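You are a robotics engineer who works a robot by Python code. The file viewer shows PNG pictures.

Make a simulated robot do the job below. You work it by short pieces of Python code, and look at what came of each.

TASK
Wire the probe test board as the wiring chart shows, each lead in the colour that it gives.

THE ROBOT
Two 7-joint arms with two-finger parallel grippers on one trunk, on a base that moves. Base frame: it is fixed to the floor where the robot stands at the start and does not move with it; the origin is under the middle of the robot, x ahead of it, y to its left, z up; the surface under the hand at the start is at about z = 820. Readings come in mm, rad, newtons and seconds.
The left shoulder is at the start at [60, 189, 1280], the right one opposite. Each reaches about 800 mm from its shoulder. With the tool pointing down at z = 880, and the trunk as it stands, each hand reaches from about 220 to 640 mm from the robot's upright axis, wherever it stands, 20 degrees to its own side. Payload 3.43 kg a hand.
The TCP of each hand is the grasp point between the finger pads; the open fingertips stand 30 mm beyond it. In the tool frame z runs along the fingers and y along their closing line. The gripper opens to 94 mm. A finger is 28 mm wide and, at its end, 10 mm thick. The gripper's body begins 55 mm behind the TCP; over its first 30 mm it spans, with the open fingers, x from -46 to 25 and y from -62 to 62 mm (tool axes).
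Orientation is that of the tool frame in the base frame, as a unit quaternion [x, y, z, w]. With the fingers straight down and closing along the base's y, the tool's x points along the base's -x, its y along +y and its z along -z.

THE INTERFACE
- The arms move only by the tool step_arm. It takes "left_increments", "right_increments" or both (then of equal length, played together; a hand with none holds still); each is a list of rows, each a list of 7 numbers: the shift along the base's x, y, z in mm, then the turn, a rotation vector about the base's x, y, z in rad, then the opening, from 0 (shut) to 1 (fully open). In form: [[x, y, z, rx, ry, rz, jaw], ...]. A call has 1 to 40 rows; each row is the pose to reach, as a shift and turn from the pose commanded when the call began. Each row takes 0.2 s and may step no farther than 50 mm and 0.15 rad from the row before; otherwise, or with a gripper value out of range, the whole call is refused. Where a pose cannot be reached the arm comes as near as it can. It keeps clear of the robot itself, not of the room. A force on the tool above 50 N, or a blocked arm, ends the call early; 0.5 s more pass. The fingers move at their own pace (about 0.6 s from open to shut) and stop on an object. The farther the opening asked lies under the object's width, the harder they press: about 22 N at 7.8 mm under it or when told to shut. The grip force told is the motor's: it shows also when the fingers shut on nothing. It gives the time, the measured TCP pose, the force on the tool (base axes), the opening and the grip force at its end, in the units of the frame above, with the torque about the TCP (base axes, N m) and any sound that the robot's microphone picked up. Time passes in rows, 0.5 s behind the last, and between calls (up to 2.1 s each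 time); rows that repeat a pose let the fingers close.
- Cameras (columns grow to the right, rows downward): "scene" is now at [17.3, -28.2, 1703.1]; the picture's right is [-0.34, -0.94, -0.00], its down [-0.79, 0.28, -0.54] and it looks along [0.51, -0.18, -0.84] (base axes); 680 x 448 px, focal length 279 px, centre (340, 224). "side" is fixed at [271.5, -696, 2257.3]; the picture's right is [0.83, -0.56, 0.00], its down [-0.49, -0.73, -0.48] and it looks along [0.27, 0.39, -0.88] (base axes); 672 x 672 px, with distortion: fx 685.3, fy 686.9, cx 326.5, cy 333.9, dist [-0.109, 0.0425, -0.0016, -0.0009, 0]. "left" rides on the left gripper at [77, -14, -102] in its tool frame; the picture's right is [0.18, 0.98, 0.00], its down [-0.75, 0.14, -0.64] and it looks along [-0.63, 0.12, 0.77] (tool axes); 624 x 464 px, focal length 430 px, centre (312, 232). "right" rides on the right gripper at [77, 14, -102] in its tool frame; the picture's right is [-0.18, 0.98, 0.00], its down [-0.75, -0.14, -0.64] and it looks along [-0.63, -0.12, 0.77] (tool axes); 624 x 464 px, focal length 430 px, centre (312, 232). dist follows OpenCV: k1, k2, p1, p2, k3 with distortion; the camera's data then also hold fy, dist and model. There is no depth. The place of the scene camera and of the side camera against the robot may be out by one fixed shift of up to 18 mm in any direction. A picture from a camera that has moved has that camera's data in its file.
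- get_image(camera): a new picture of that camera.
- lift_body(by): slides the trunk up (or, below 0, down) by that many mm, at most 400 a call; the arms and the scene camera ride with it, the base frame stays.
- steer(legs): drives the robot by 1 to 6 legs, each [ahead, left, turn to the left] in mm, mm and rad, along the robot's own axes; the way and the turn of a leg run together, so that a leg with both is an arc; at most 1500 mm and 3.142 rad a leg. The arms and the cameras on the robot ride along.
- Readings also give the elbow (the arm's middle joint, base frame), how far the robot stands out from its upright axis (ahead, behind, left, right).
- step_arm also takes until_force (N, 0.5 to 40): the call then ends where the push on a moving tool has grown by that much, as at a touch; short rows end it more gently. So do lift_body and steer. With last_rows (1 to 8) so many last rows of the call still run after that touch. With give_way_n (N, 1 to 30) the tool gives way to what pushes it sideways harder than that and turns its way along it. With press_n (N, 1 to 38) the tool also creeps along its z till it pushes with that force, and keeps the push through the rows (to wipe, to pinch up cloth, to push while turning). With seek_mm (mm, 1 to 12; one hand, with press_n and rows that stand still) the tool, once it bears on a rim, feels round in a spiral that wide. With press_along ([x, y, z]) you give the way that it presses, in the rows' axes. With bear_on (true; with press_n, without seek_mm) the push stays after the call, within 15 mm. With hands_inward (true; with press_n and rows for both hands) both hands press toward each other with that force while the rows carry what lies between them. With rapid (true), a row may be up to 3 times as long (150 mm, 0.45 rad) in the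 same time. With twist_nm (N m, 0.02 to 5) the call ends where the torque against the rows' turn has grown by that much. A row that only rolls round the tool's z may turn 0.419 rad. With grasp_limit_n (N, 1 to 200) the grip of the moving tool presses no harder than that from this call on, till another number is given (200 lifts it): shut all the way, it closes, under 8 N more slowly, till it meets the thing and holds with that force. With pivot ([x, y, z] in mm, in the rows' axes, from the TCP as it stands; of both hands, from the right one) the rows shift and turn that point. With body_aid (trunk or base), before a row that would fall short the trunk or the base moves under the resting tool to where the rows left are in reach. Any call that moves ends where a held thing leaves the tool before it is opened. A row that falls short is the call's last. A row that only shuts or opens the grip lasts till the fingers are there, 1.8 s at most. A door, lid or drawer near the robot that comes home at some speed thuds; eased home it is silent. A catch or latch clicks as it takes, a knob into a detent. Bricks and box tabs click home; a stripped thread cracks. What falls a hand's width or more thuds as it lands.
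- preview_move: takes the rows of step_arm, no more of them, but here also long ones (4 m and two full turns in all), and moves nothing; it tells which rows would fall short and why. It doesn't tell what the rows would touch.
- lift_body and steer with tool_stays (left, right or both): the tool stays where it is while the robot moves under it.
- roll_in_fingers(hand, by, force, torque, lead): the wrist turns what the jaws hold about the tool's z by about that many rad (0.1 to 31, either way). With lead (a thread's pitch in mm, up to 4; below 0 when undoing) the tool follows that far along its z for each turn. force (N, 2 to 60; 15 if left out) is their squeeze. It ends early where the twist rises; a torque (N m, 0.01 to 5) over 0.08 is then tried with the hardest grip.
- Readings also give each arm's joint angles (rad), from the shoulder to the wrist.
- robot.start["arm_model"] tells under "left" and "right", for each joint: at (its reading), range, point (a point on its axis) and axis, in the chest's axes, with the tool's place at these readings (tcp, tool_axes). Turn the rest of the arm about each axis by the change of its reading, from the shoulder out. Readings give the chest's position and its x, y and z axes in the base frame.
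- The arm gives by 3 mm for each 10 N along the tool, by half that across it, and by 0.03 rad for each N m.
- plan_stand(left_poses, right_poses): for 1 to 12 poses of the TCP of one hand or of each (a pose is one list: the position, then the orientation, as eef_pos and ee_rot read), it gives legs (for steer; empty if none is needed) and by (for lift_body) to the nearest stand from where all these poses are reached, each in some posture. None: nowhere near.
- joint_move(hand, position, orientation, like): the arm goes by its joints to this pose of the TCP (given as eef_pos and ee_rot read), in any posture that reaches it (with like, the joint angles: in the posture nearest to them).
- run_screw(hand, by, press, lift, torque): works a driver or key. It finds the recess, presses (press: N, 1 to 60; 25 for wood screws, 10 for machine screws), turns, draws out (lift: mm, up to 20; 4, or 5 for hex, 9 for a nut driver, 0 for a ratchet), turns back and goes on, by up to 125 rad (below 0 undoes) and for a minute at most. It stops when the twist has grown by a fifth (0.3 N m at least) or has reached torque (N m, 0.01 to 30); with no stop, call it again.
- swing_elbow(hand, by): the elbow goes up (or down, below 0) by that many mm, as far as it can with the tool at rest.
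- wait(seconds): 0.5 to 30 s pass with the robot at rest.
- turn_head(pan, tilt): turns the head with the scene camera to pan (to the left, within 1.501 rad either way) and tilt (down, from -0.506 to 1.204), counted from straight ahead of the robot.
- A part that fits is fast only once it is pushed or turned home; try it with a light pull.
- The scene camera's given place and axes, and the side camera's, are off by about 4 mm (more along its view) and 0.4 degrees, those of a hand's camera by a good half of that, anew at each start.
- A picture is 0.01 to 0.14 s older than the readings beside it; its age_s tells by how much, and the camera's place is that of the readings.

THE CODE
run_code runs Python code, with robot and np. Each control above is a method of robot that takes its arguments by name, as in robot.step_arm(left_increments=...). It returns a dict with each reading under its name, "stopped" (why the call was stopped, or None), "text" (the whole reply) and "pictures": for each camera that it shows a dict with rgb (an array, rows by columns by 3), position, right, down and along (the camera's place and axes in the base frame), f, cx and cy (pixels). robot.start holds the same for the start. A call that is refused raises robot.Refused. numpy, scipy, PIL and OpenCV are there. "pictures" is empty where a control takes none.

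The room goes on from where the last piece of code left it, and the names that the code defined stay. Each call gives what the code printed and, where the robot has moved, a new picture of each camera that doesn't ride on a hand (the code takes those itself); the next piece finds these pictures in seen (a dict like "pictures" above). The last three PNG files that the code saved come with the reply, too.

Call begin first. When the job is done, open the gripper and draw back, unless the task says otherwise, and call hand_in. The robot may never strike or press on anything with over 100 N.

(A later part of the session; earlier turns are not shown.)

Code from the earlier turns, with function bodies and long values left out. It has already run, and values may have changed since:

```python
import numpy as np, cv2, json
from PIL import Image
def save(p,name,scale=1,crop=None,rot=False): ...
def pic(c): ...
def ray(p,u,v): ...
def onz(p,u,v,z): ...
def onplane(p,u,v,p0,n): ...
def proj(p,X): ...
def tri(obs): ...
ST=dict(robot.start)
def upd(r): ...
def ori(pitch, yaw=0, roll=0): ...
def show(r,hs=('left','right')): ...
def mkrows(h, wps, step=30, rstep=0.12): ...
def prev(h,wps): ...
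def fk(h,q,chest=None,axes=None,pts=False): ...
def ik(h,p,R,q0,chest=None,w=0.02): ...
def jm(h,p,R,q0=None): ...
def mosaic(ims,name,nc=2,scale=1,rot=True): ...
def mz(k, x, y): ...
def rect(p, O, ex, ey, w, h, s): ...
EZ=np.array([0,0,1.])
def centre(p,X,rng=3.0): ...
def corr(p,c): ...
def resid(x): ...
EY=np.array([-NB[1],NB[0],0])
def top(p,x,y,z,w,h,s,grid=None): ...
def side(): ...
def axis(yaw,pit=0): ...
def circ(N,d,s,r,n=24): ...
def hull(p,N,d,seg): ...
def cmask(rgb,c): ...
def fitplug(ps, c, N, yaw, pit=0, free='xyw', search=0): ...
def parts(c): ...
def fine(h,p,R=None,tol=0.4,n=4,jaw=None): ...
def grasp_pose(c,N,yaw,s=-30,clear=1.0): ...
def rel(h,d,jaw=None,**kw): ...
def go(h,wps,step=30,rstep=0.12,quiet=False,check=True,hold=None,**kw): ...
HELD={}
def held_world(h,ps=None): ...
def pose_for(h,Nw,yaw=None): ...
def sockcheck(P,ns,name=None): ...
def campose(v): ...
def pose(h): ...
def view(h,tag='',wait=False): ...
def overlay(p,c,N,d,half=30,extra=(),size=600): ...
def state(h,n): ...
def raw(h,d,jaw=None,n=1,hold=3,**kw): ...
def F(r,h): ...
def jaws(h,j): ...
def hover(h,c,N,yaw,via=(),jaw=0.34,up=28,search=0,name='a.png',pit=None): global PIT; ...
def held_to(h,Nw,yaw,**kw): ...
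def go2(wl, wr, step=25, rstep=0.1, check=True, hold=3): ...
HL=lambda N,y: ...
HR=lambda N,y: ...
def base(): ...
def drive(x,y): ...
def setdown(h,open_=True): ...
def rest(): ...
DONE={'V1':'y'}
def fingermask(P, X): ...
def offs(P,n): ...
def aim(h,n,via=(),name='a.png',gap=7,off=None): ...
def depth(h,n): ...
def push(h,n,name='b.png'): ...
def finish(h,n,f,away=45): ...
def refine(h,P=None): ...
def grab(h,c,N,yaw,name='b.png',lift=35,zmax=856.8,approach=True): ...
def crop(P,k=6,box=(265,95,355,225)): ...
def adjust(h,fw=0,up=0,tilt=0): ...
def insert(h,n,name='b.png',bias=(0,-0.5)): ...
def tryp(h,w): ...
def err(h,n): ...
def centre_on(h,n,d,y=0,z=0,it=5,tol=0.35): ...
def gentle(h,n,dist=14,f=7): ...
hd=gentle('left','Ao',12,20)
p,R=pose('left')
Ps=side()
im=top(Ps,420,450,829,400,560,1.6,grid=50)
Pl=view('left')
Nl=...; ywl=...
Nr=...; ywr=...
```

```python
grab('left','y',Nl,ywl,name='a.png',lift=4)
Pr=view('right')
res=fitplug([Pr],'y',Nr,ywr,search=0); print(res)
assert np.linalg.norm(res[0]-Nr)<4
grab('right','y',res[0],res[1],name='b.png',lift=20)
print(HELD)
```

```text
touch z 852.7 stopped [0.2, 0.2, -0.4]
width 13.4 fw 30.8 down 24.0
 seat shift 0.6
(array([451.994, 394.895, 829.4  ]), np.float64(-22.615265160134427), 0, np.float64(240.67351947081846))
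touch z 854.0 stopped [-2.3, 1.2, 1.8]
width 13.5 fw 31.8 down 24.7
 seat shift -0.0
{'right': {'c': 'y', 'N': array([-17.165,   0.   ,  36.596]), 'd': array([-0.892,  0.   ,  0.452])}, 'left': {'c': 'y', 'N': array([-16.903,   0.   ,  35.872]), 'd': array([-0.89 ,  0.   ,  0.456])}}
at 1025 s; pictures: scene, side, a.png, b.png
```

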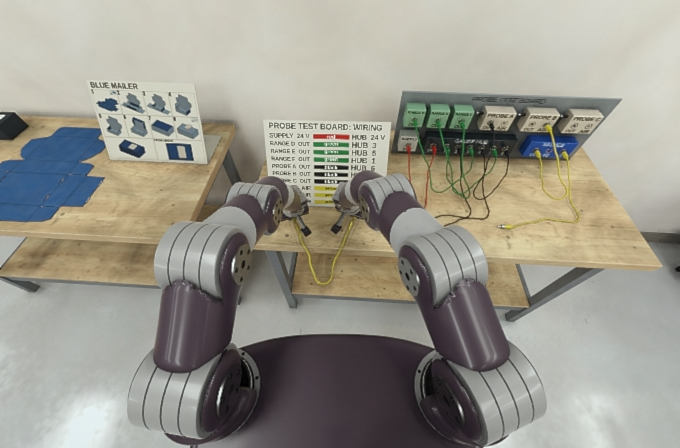

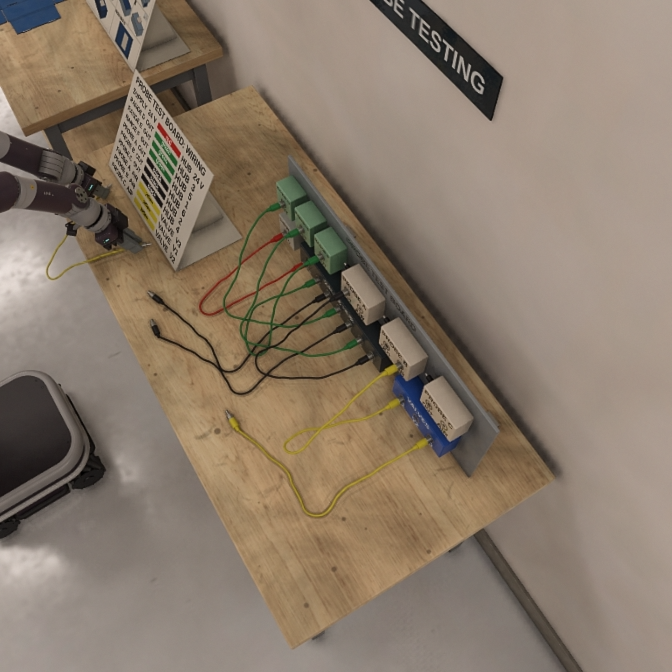

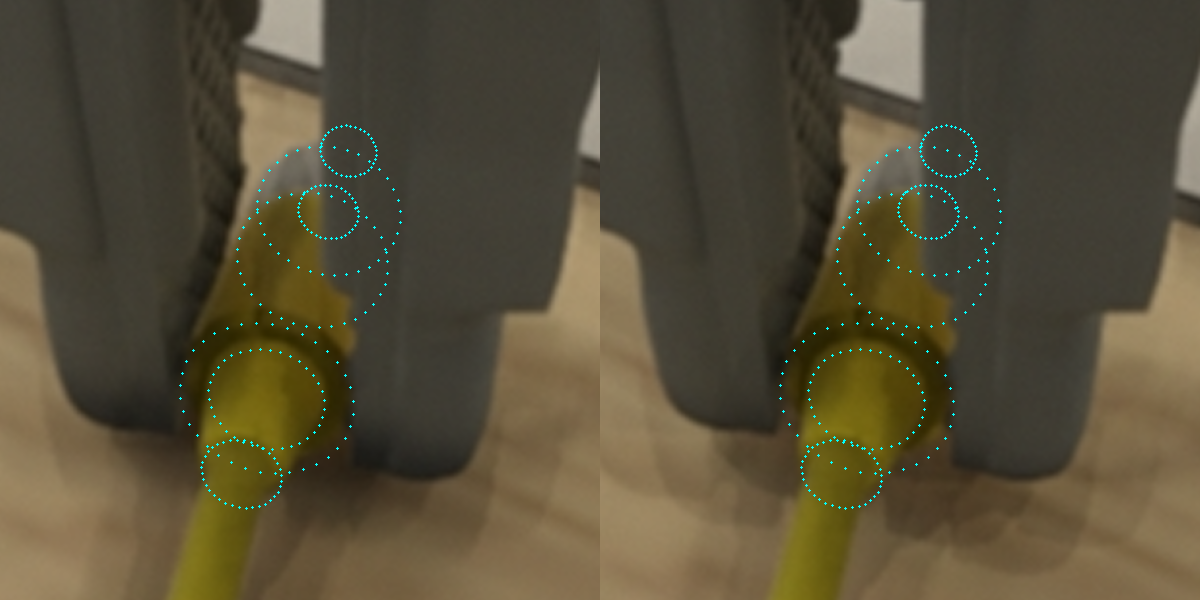

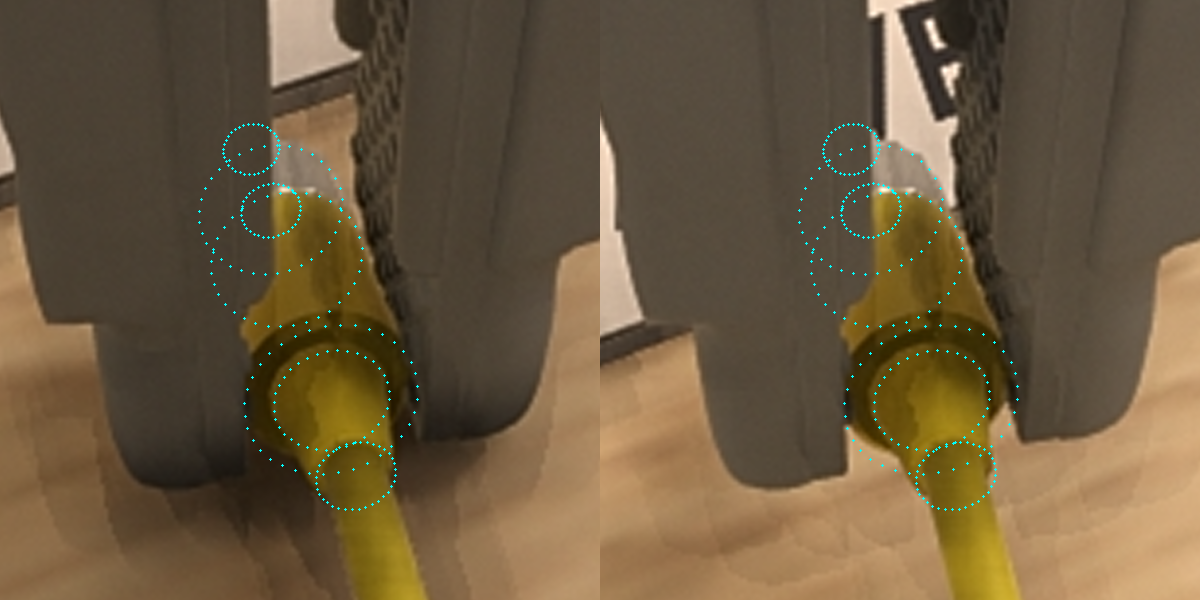

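```python
adjust('right',tilt=-1)
go2([HL([440,600,960],14),HL([420,560,1140],2)],[HR([440,385,960],-14),HR([420,370,1140],-3)],step=22)
drive(-190,-450)
print(held_world('left')[0],held_world('right')[0])
drive(-30,-455)
print(held_world('left')[0],held_world('right')[0])
Pl=view('left'); save(Pl,'a.png',2,rot=True)
Ps=side(); save(Ps,'b.png',3,crop=(230,330,510,610))
```

```text
t 1029.2 stopped None
  left [390.4, 558.0, 1165.7] pitch 26.9 roll 0.3 yaw 2.3 F [-0.8, -0.4, 0.2] T [-0.01, 0.0, -0.01] w 13.4 g 22.0
  right [387.4, 371.7, 1165.0] pitch 28.0 roll 0.4 yaw -2.6 F [0.2, -0.7, -0.4] T [0.02, 0.0, -0.01] w 13.5 g 21.6
   [-0.222, 0.288, 0.538, 1.278, -0.216, 0.592, 0.41] [-0.241, 0.391, 0.297, 1.473, -0.262, 0.52, 0.487] 
base [-175.0, -454.9, 0.017] None 
[ 432.852 -343.342 1140.368] [ 435.311 -534.632 1140.431]
base [-33.7, -457.2, -0.001] None 
[ 578.998 -353.745 1141.39 ] [ 578.62  -544.207 1141.331]
at 1037 s; pictures: scene, side, a.png, b.png
```

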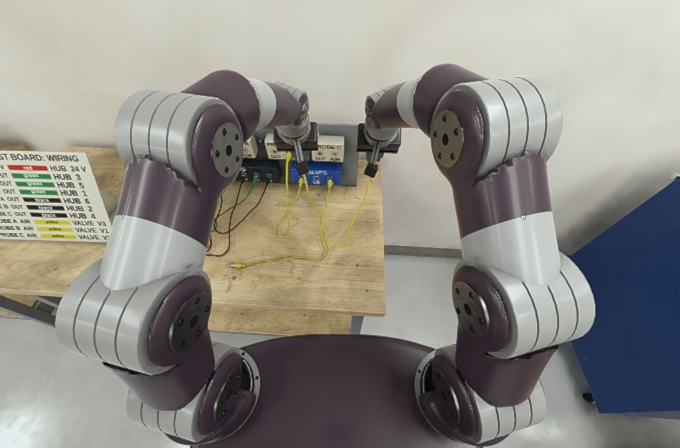

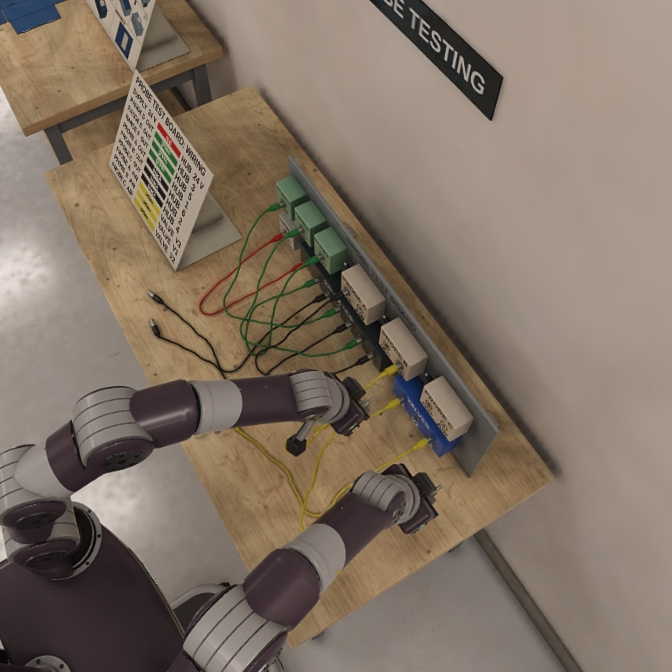

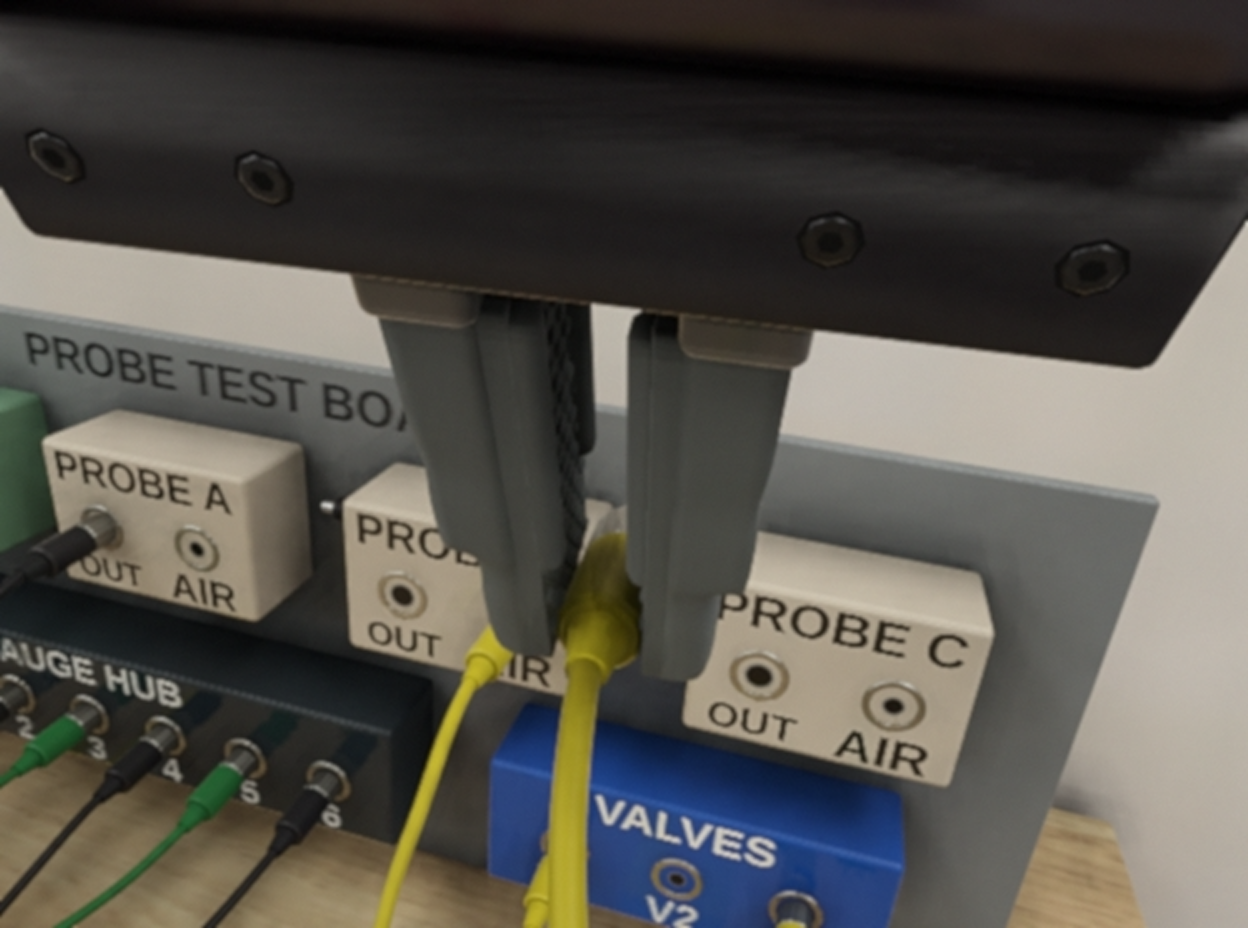

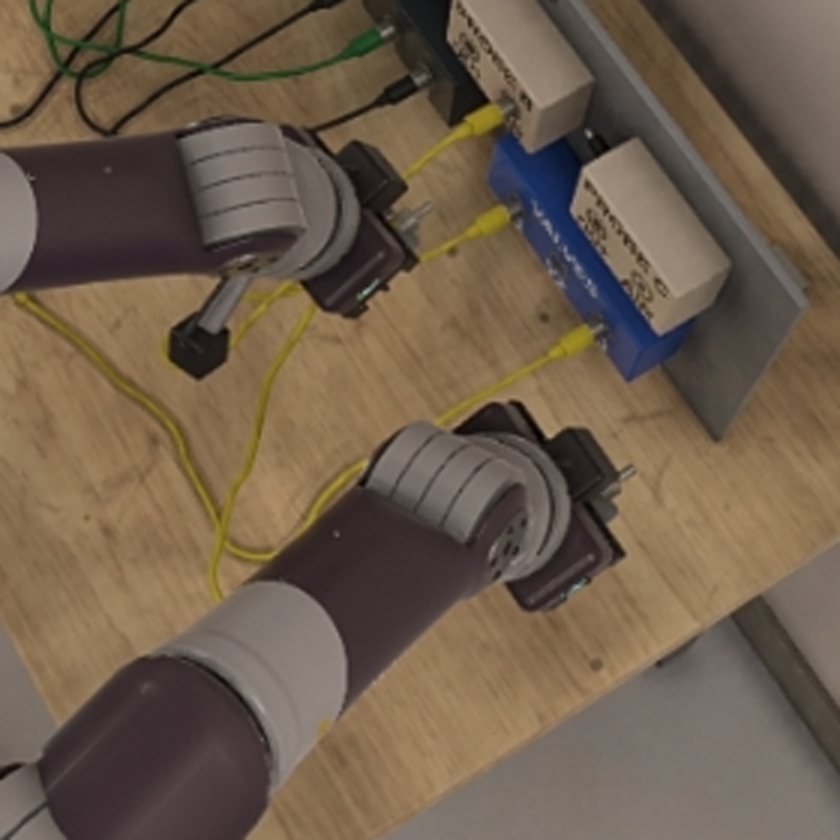

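```python
go2([HL([600,-380,1060],-3.2),HL([640,-378,950],-3.2),HL([665,-372,915],-3.2)],[HR([590,-570,1120],-3),HR([600,-570,1090],-3),HR([610,-570,1080],-3)],step=20)
Ps=side(); save(Ps,'b.png',4,crop=(260,320,500,560))
Pr=view('right'); save(Pr,'a.png',2,rot=True)
```

```text
t 1041.5 stopped None
  left [633.1, -372.4, 939.2] pitch 27.1 roll -0.0 yaw -3.3 F [0.3, 0.4, -0.2] T [0.02, 0.02, 0.01] w 13.4 g 22.6
  right [578.2, -570.7, 1104.8] pitch 27.8 roll -0.0 yaw -3.2 F [0.4, -0.2, -0.7] T [0.04, -0.02, 0.0] w 13.5 g 21.5
   [-0.197, 1.033, 0.466, 0.813, -0.18, 0.363, 0.29] [-0.171, 0.545, 0.33, 1.386, -0.269, 0.417, 0.449]
at 1042 s; pictures: scene, side, b.png, a.png
```

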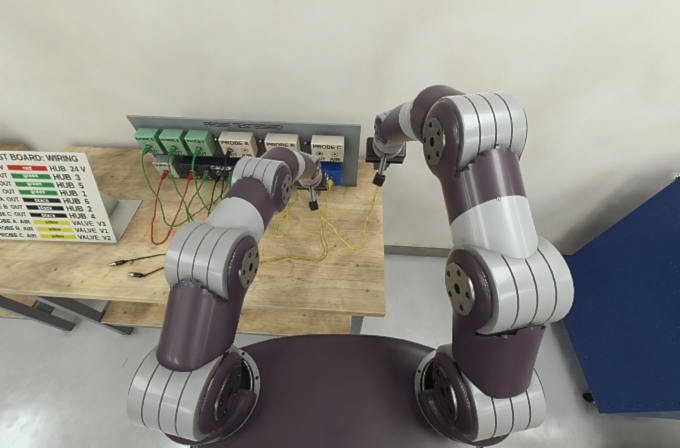

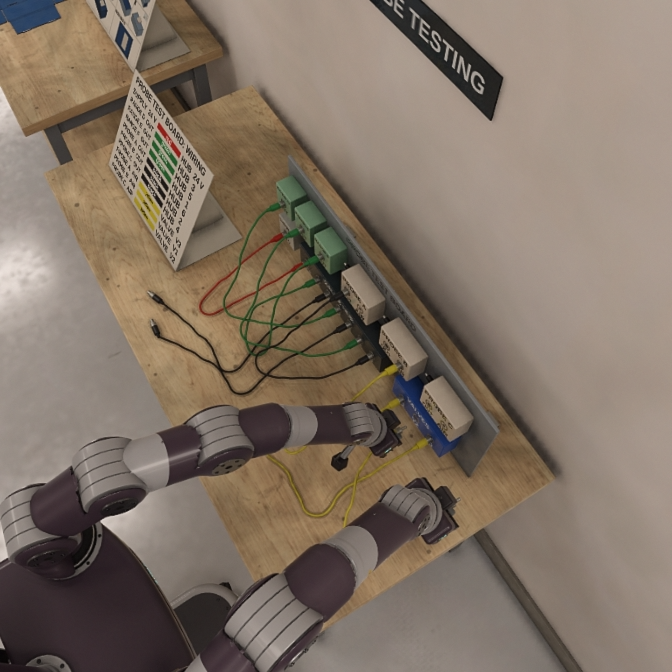

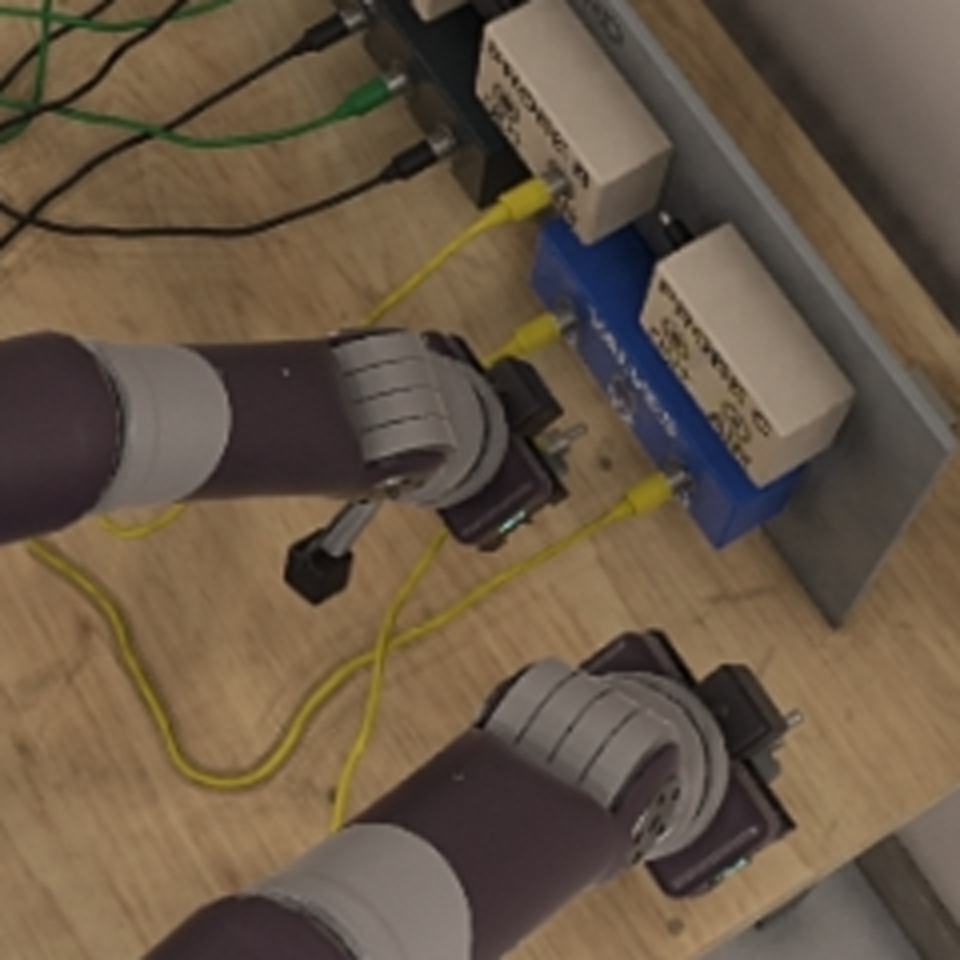

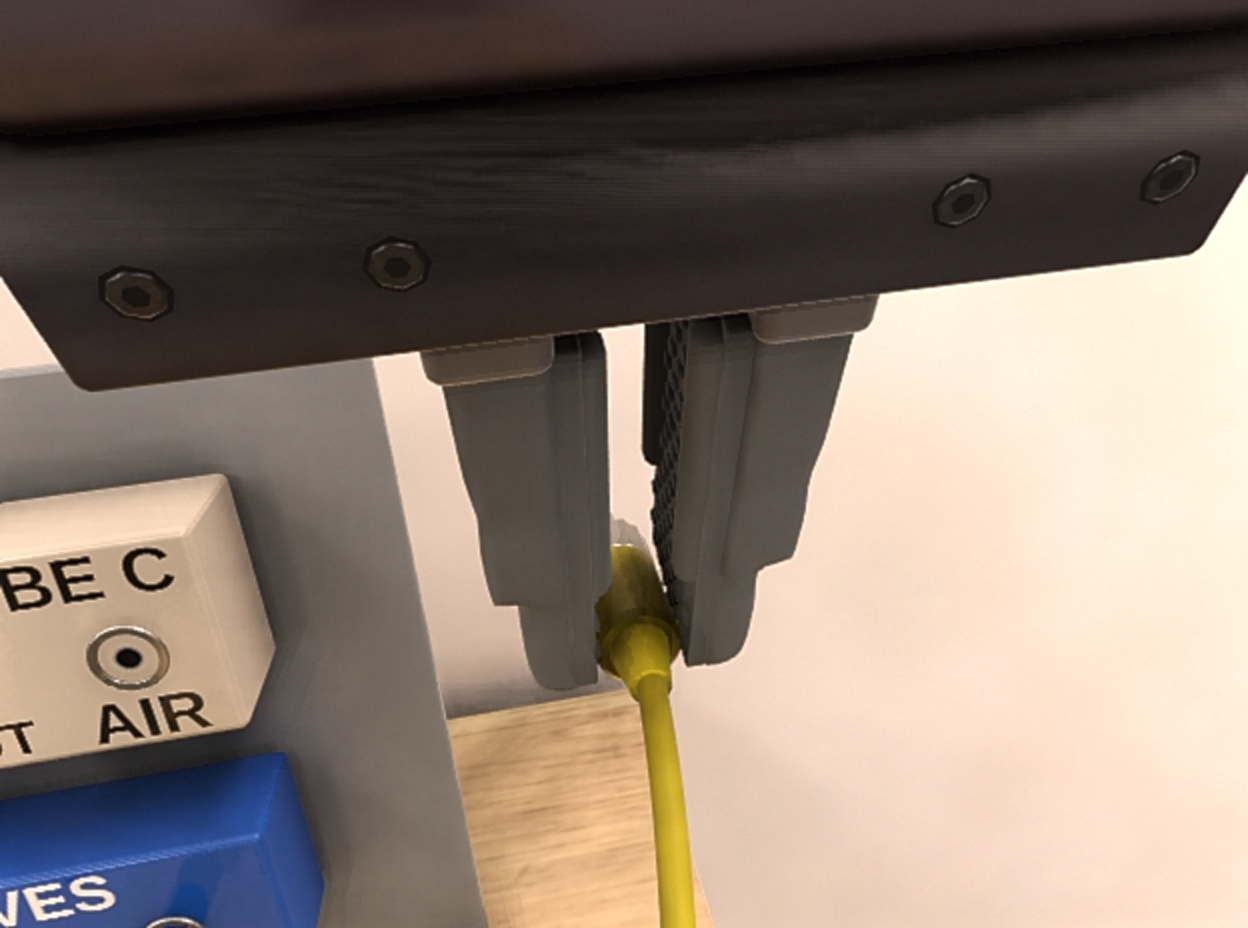

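```python
aim('left','V2',name='a.png')
print(ST['left_ft_force'])
Ps=side(); save(Ps,'b.png',4,crop=(260,320,500,560))
```

```text
aim V2 {} err -0.2 -0.5 depth -20.4
[-0.6, 0.6, -0.4]
at 1044 s; pictures: scene, side, a.png, b.png
```

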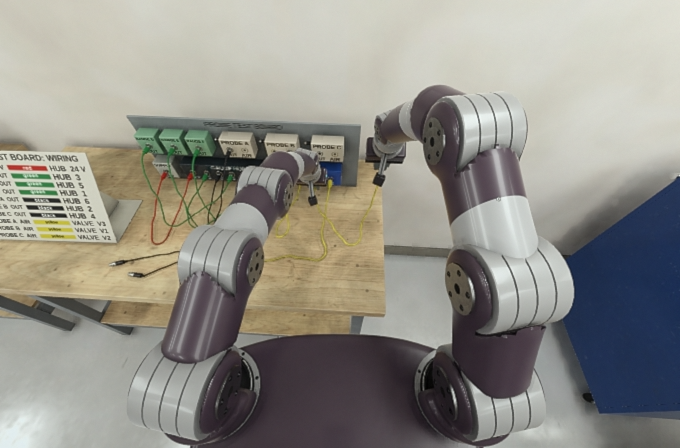

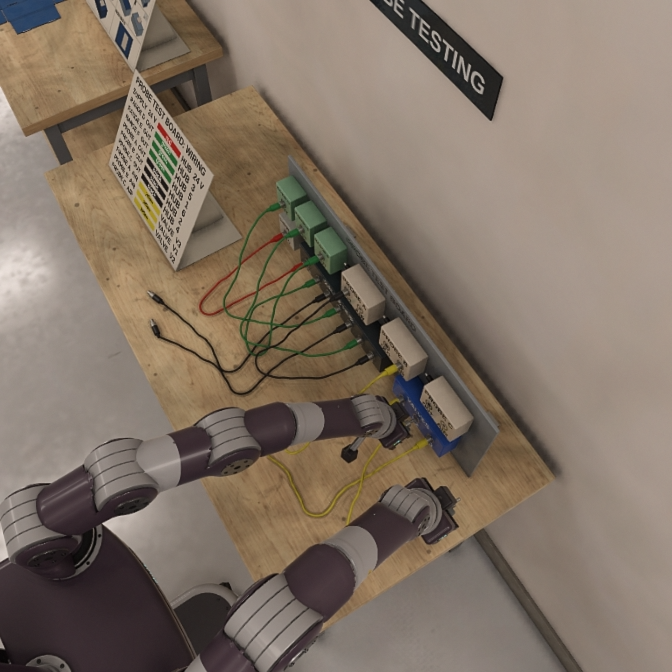

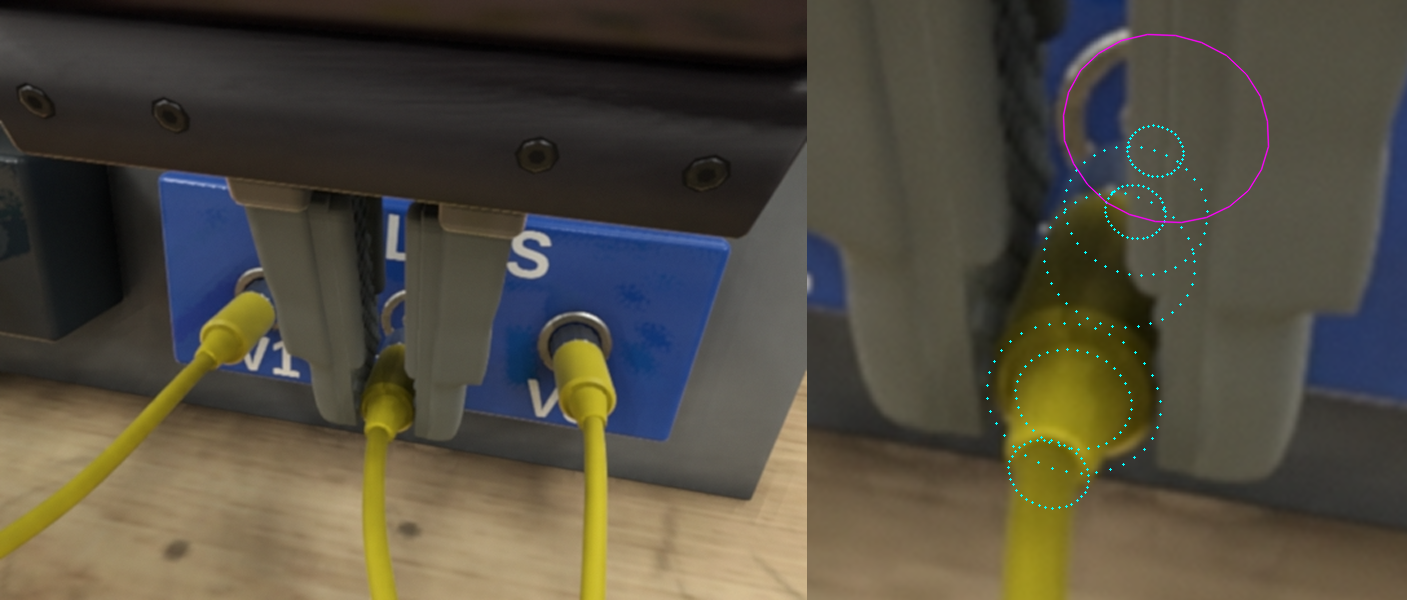

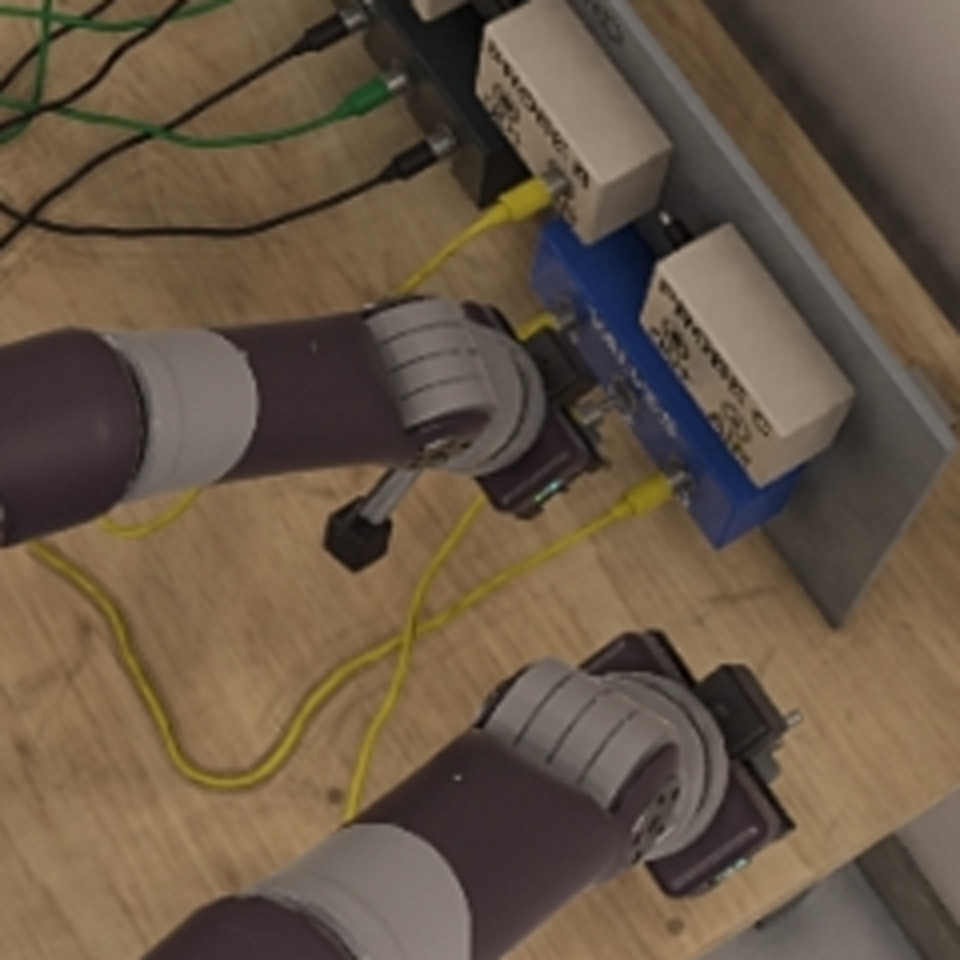

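```python
raw('left',list(1.1*EY+1.0*EZ),n=1,hold=3)
print(state('left','V2'))
hd=gentle('left','V2',17,7)
Pl=view('left')
im=np.ascontiguousarray(cv2.resize(Pl['rgb'],None,fx=5,fy=5,interpolation=cv2.INTER_CUBIC))[::-1,::-1]
Image.fromarray(np.ascontiguousarray(im[900:1900,700:2500])).save('a.png')
```

```text
depth -20.7 y 2.9 z 0.9
depth -7.9 y 0.4 z 1.2 [-1.9, 1.3, -0.5] stopped None
at 1048 s; pictures: scene, side, a.png
```

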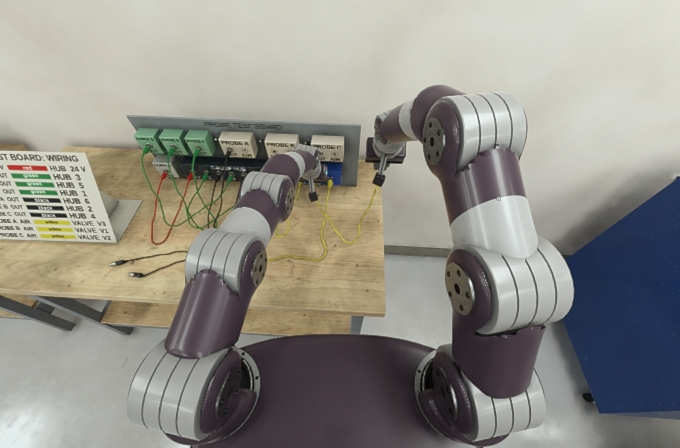

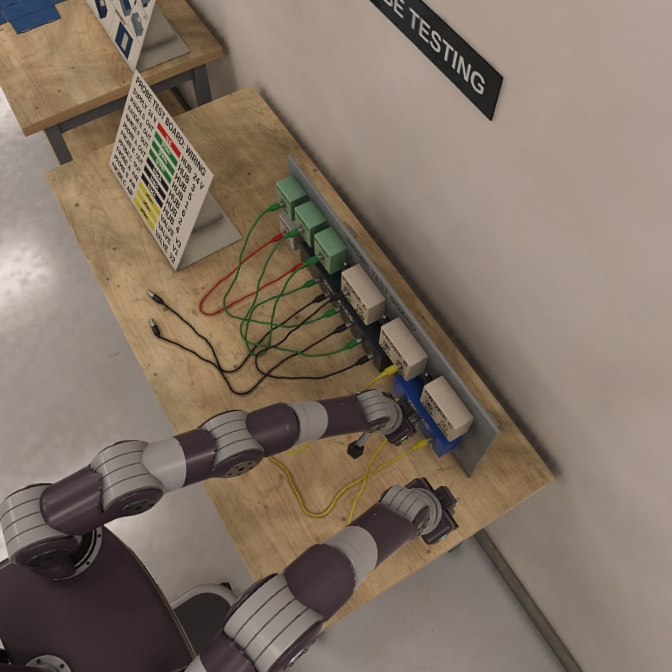

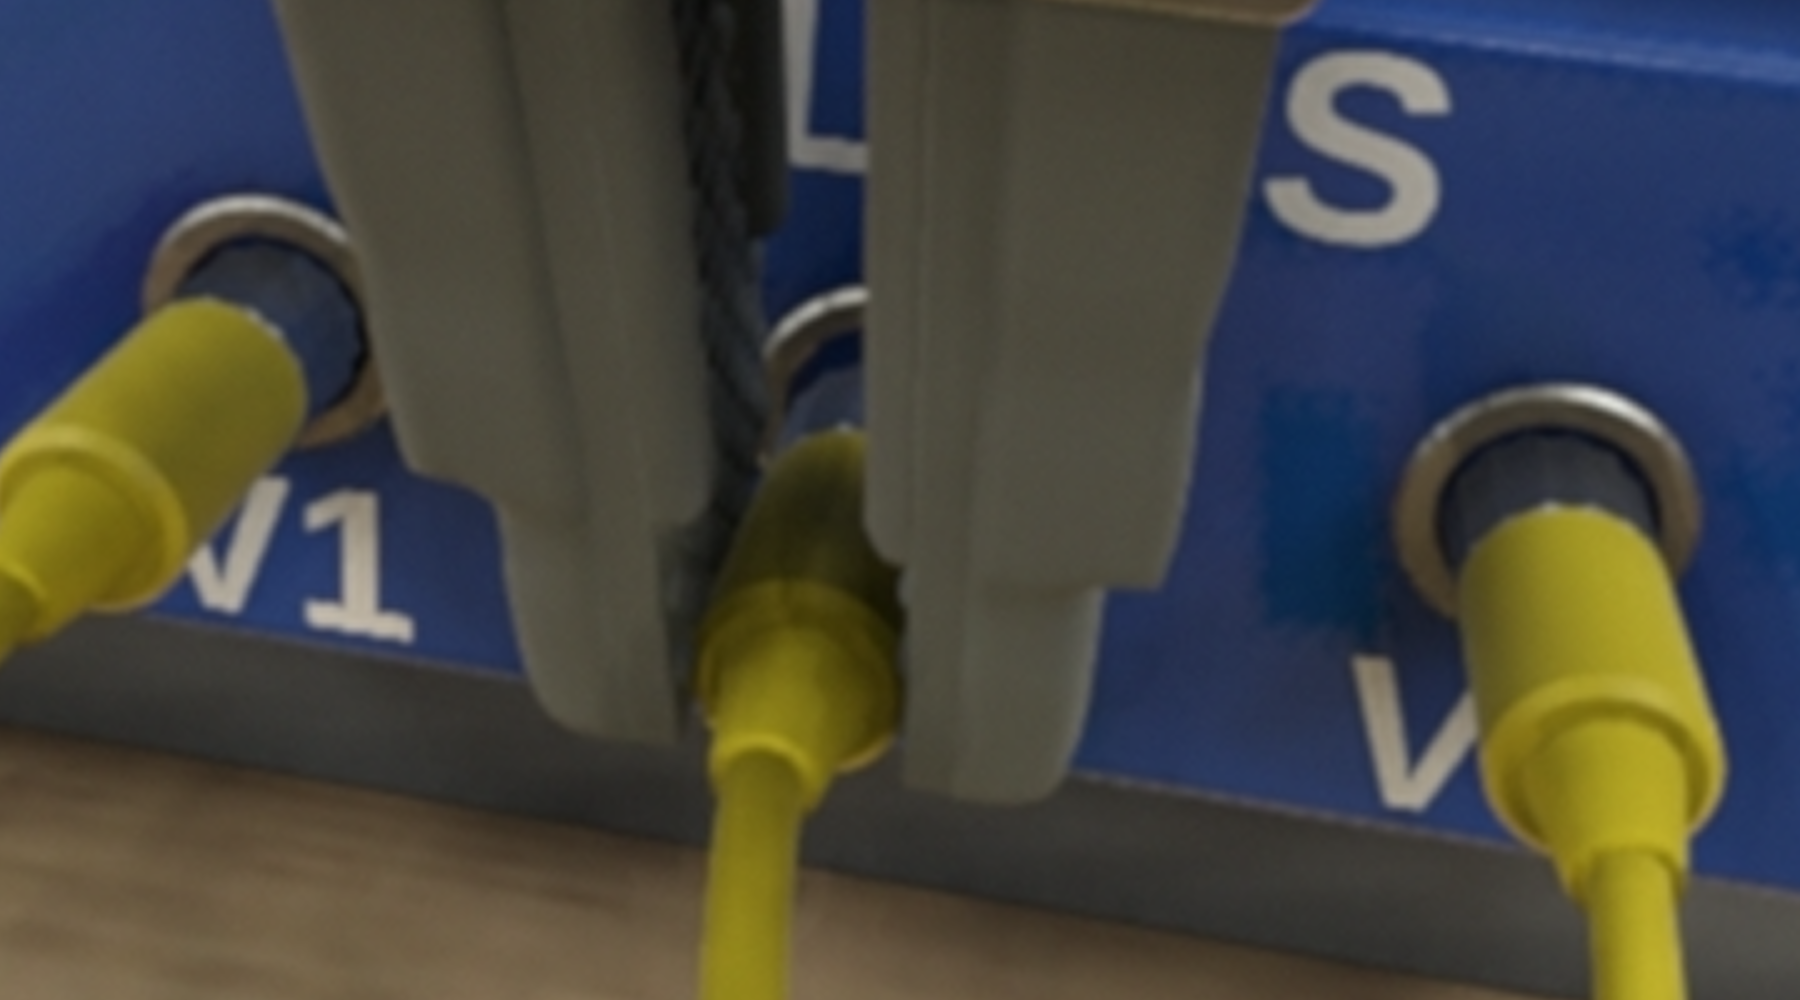

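```python
hd=gentle('left','V2',11,20)
if hd and 'snap' in str(hd):
    finish('left','V2',F(upd(robot.wait(seconds=.5)),'left'))
print(DONE)
Pl=view('left'); save(Pl,'a.png',2,rot=True)
```

```text
HEARD snap
depth -2.4 y 1.0 z 1.1 [-14.0, 0.8, 4.0]  snap
 pull 5.9 N depth -2.7 -> -1.7
{'V1': 'y', 'H4': 'k', 'H2': 'k', 'H1': 'g', 'F': 'g', 'S': 'r', 'H24': 'r', 'H3': 'g', 'D': 'g', 'Ba': 'y', 'V3': 'y', 'H5': 'g', 'E': 'g', 'H6': 'k', 'Ao': 'k', 'V2': 'y'}
at 1058 s; pictures: scene, side, a.png
```

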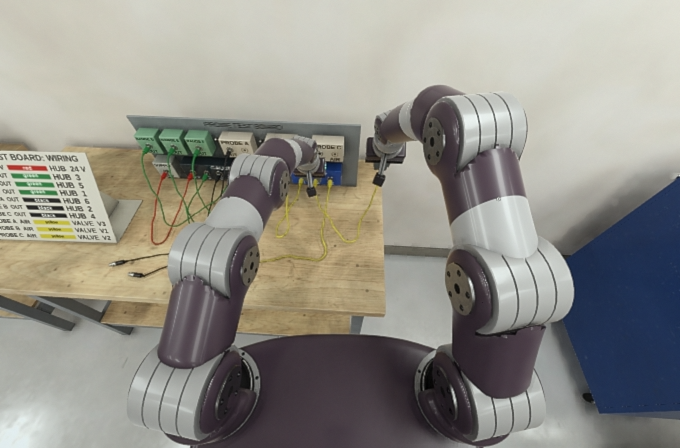

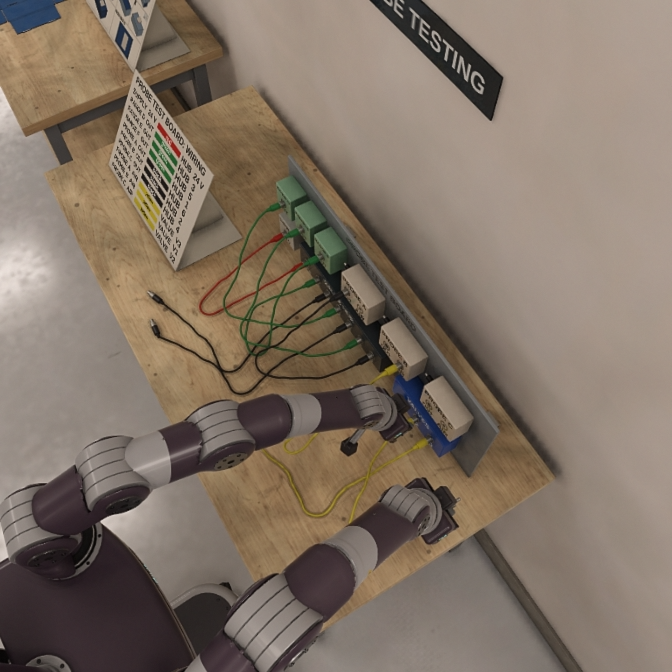

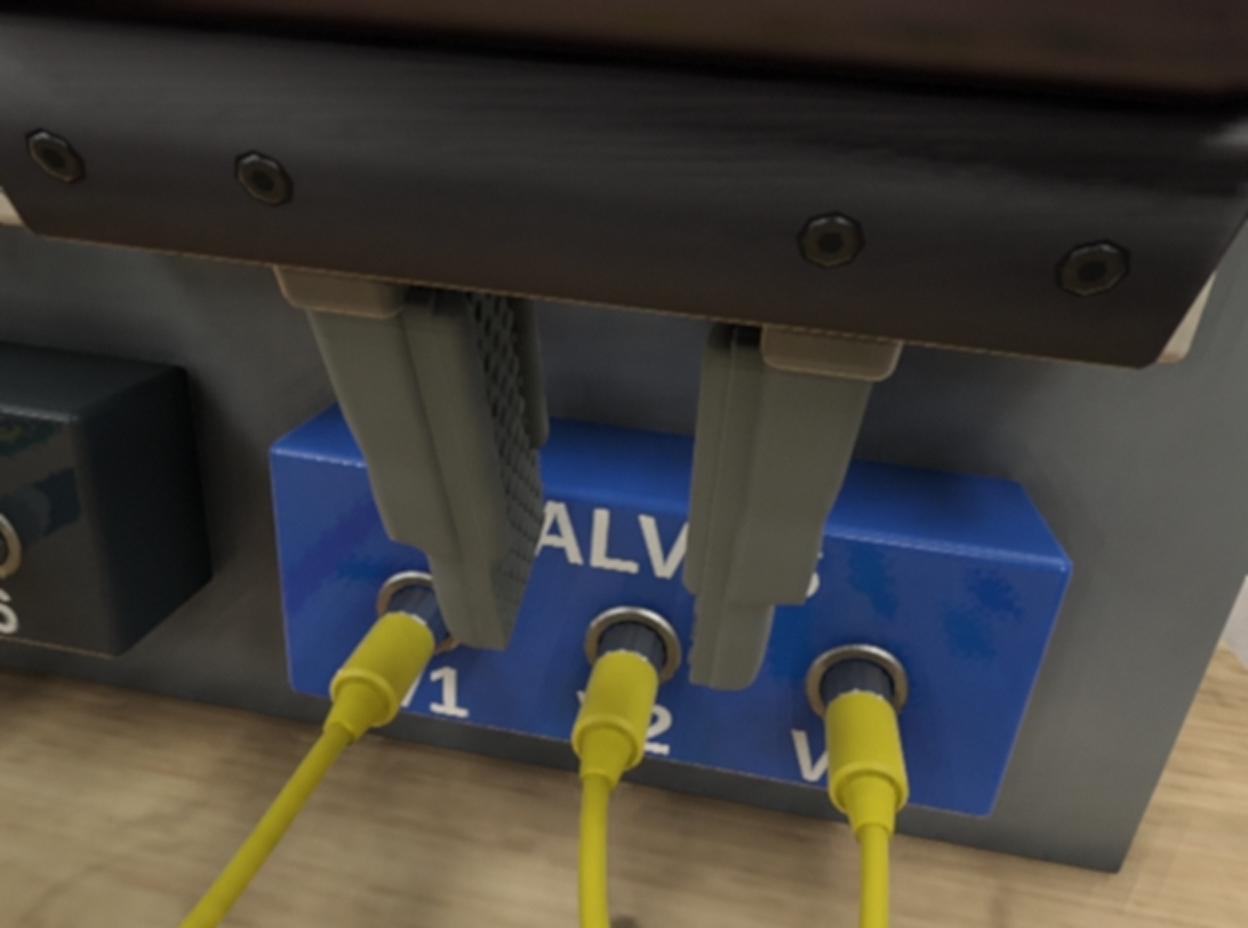

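```python
p,R=pose('left')
go('left',[(p+np.array([-30,-3,50]),R,0.32),(np.array([600,-365,1110.]),ori(25,-2),0.3),(np.array([560,-230,1160.]),ori(24,0),0.3)],quiet=True)
aim('right','Ca',via=[HR([620,-470,1085],-3.2),HR([665,-437,1040],-3.2)],name='a.png')
Ps=side(); save(Ps,'b.png',3,crop=(230,330,510,610))
```

```text
aim Ca {'Co': [-1.2, 0.3, 0.1]} err 0.0 0.0 depth -20.1
at 1065 s; pictures: scene, side, a.png, b.png
```

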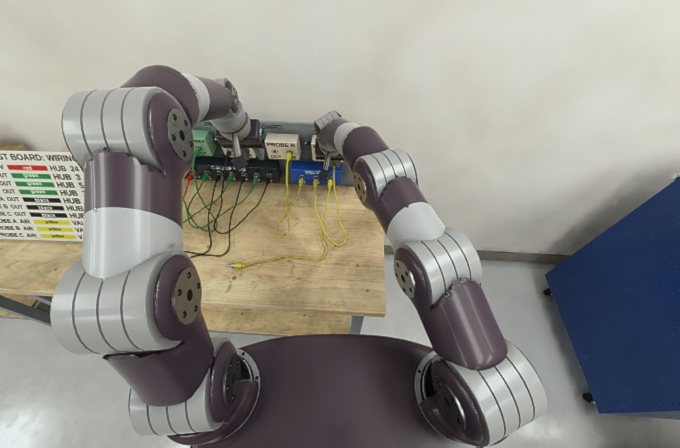

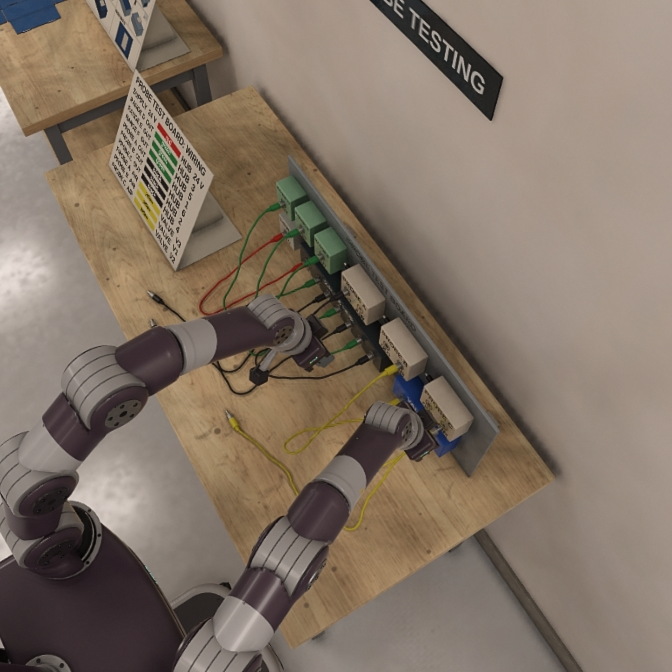

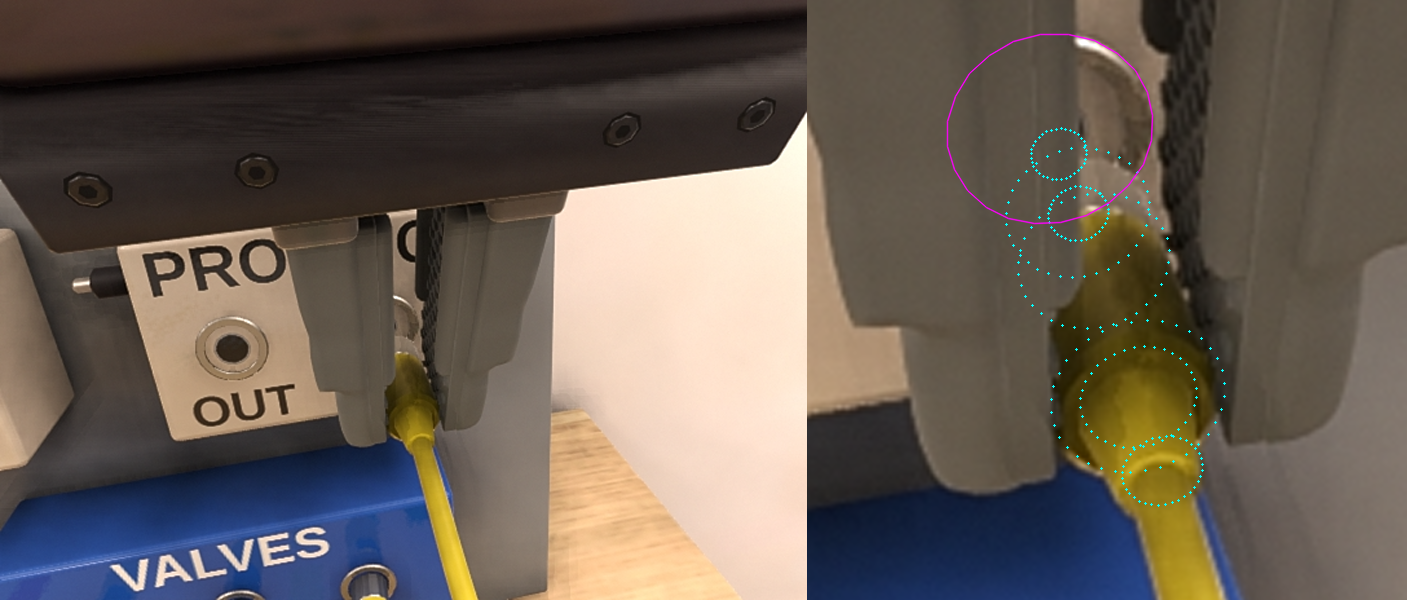

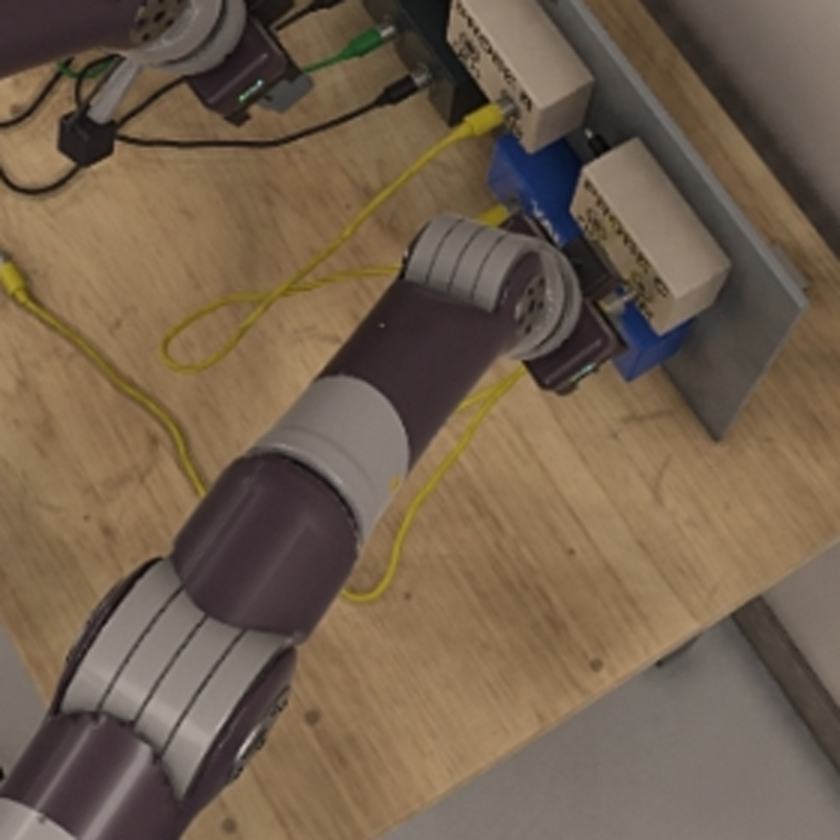

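```python
refine('right')
raw('right',list(0.6*EZ),n=1,hold=3)
print(state('right','Ca'))
hd=gentle('right','Ca',20,7)
Pr=view('right')
im=np.ascontiguousarray(cv2.resize(Pr['rgb'],None,fx=5,fy=5,interpolation=cv2.INTER_CUBIC))[::-1,::-1]
Image.fromarray(np.ascontiguousarray(im[900:1900,600:2400])).save('a.png')
```

```text
seat shift -3.8
depth -25.7 y -1.0 z 1.2
depth -12.4 y 0.1 z 1.7 [-1.6, 0.3, 0.1] stopped None
at 1069 s; pictures: scene, side, a.png
```

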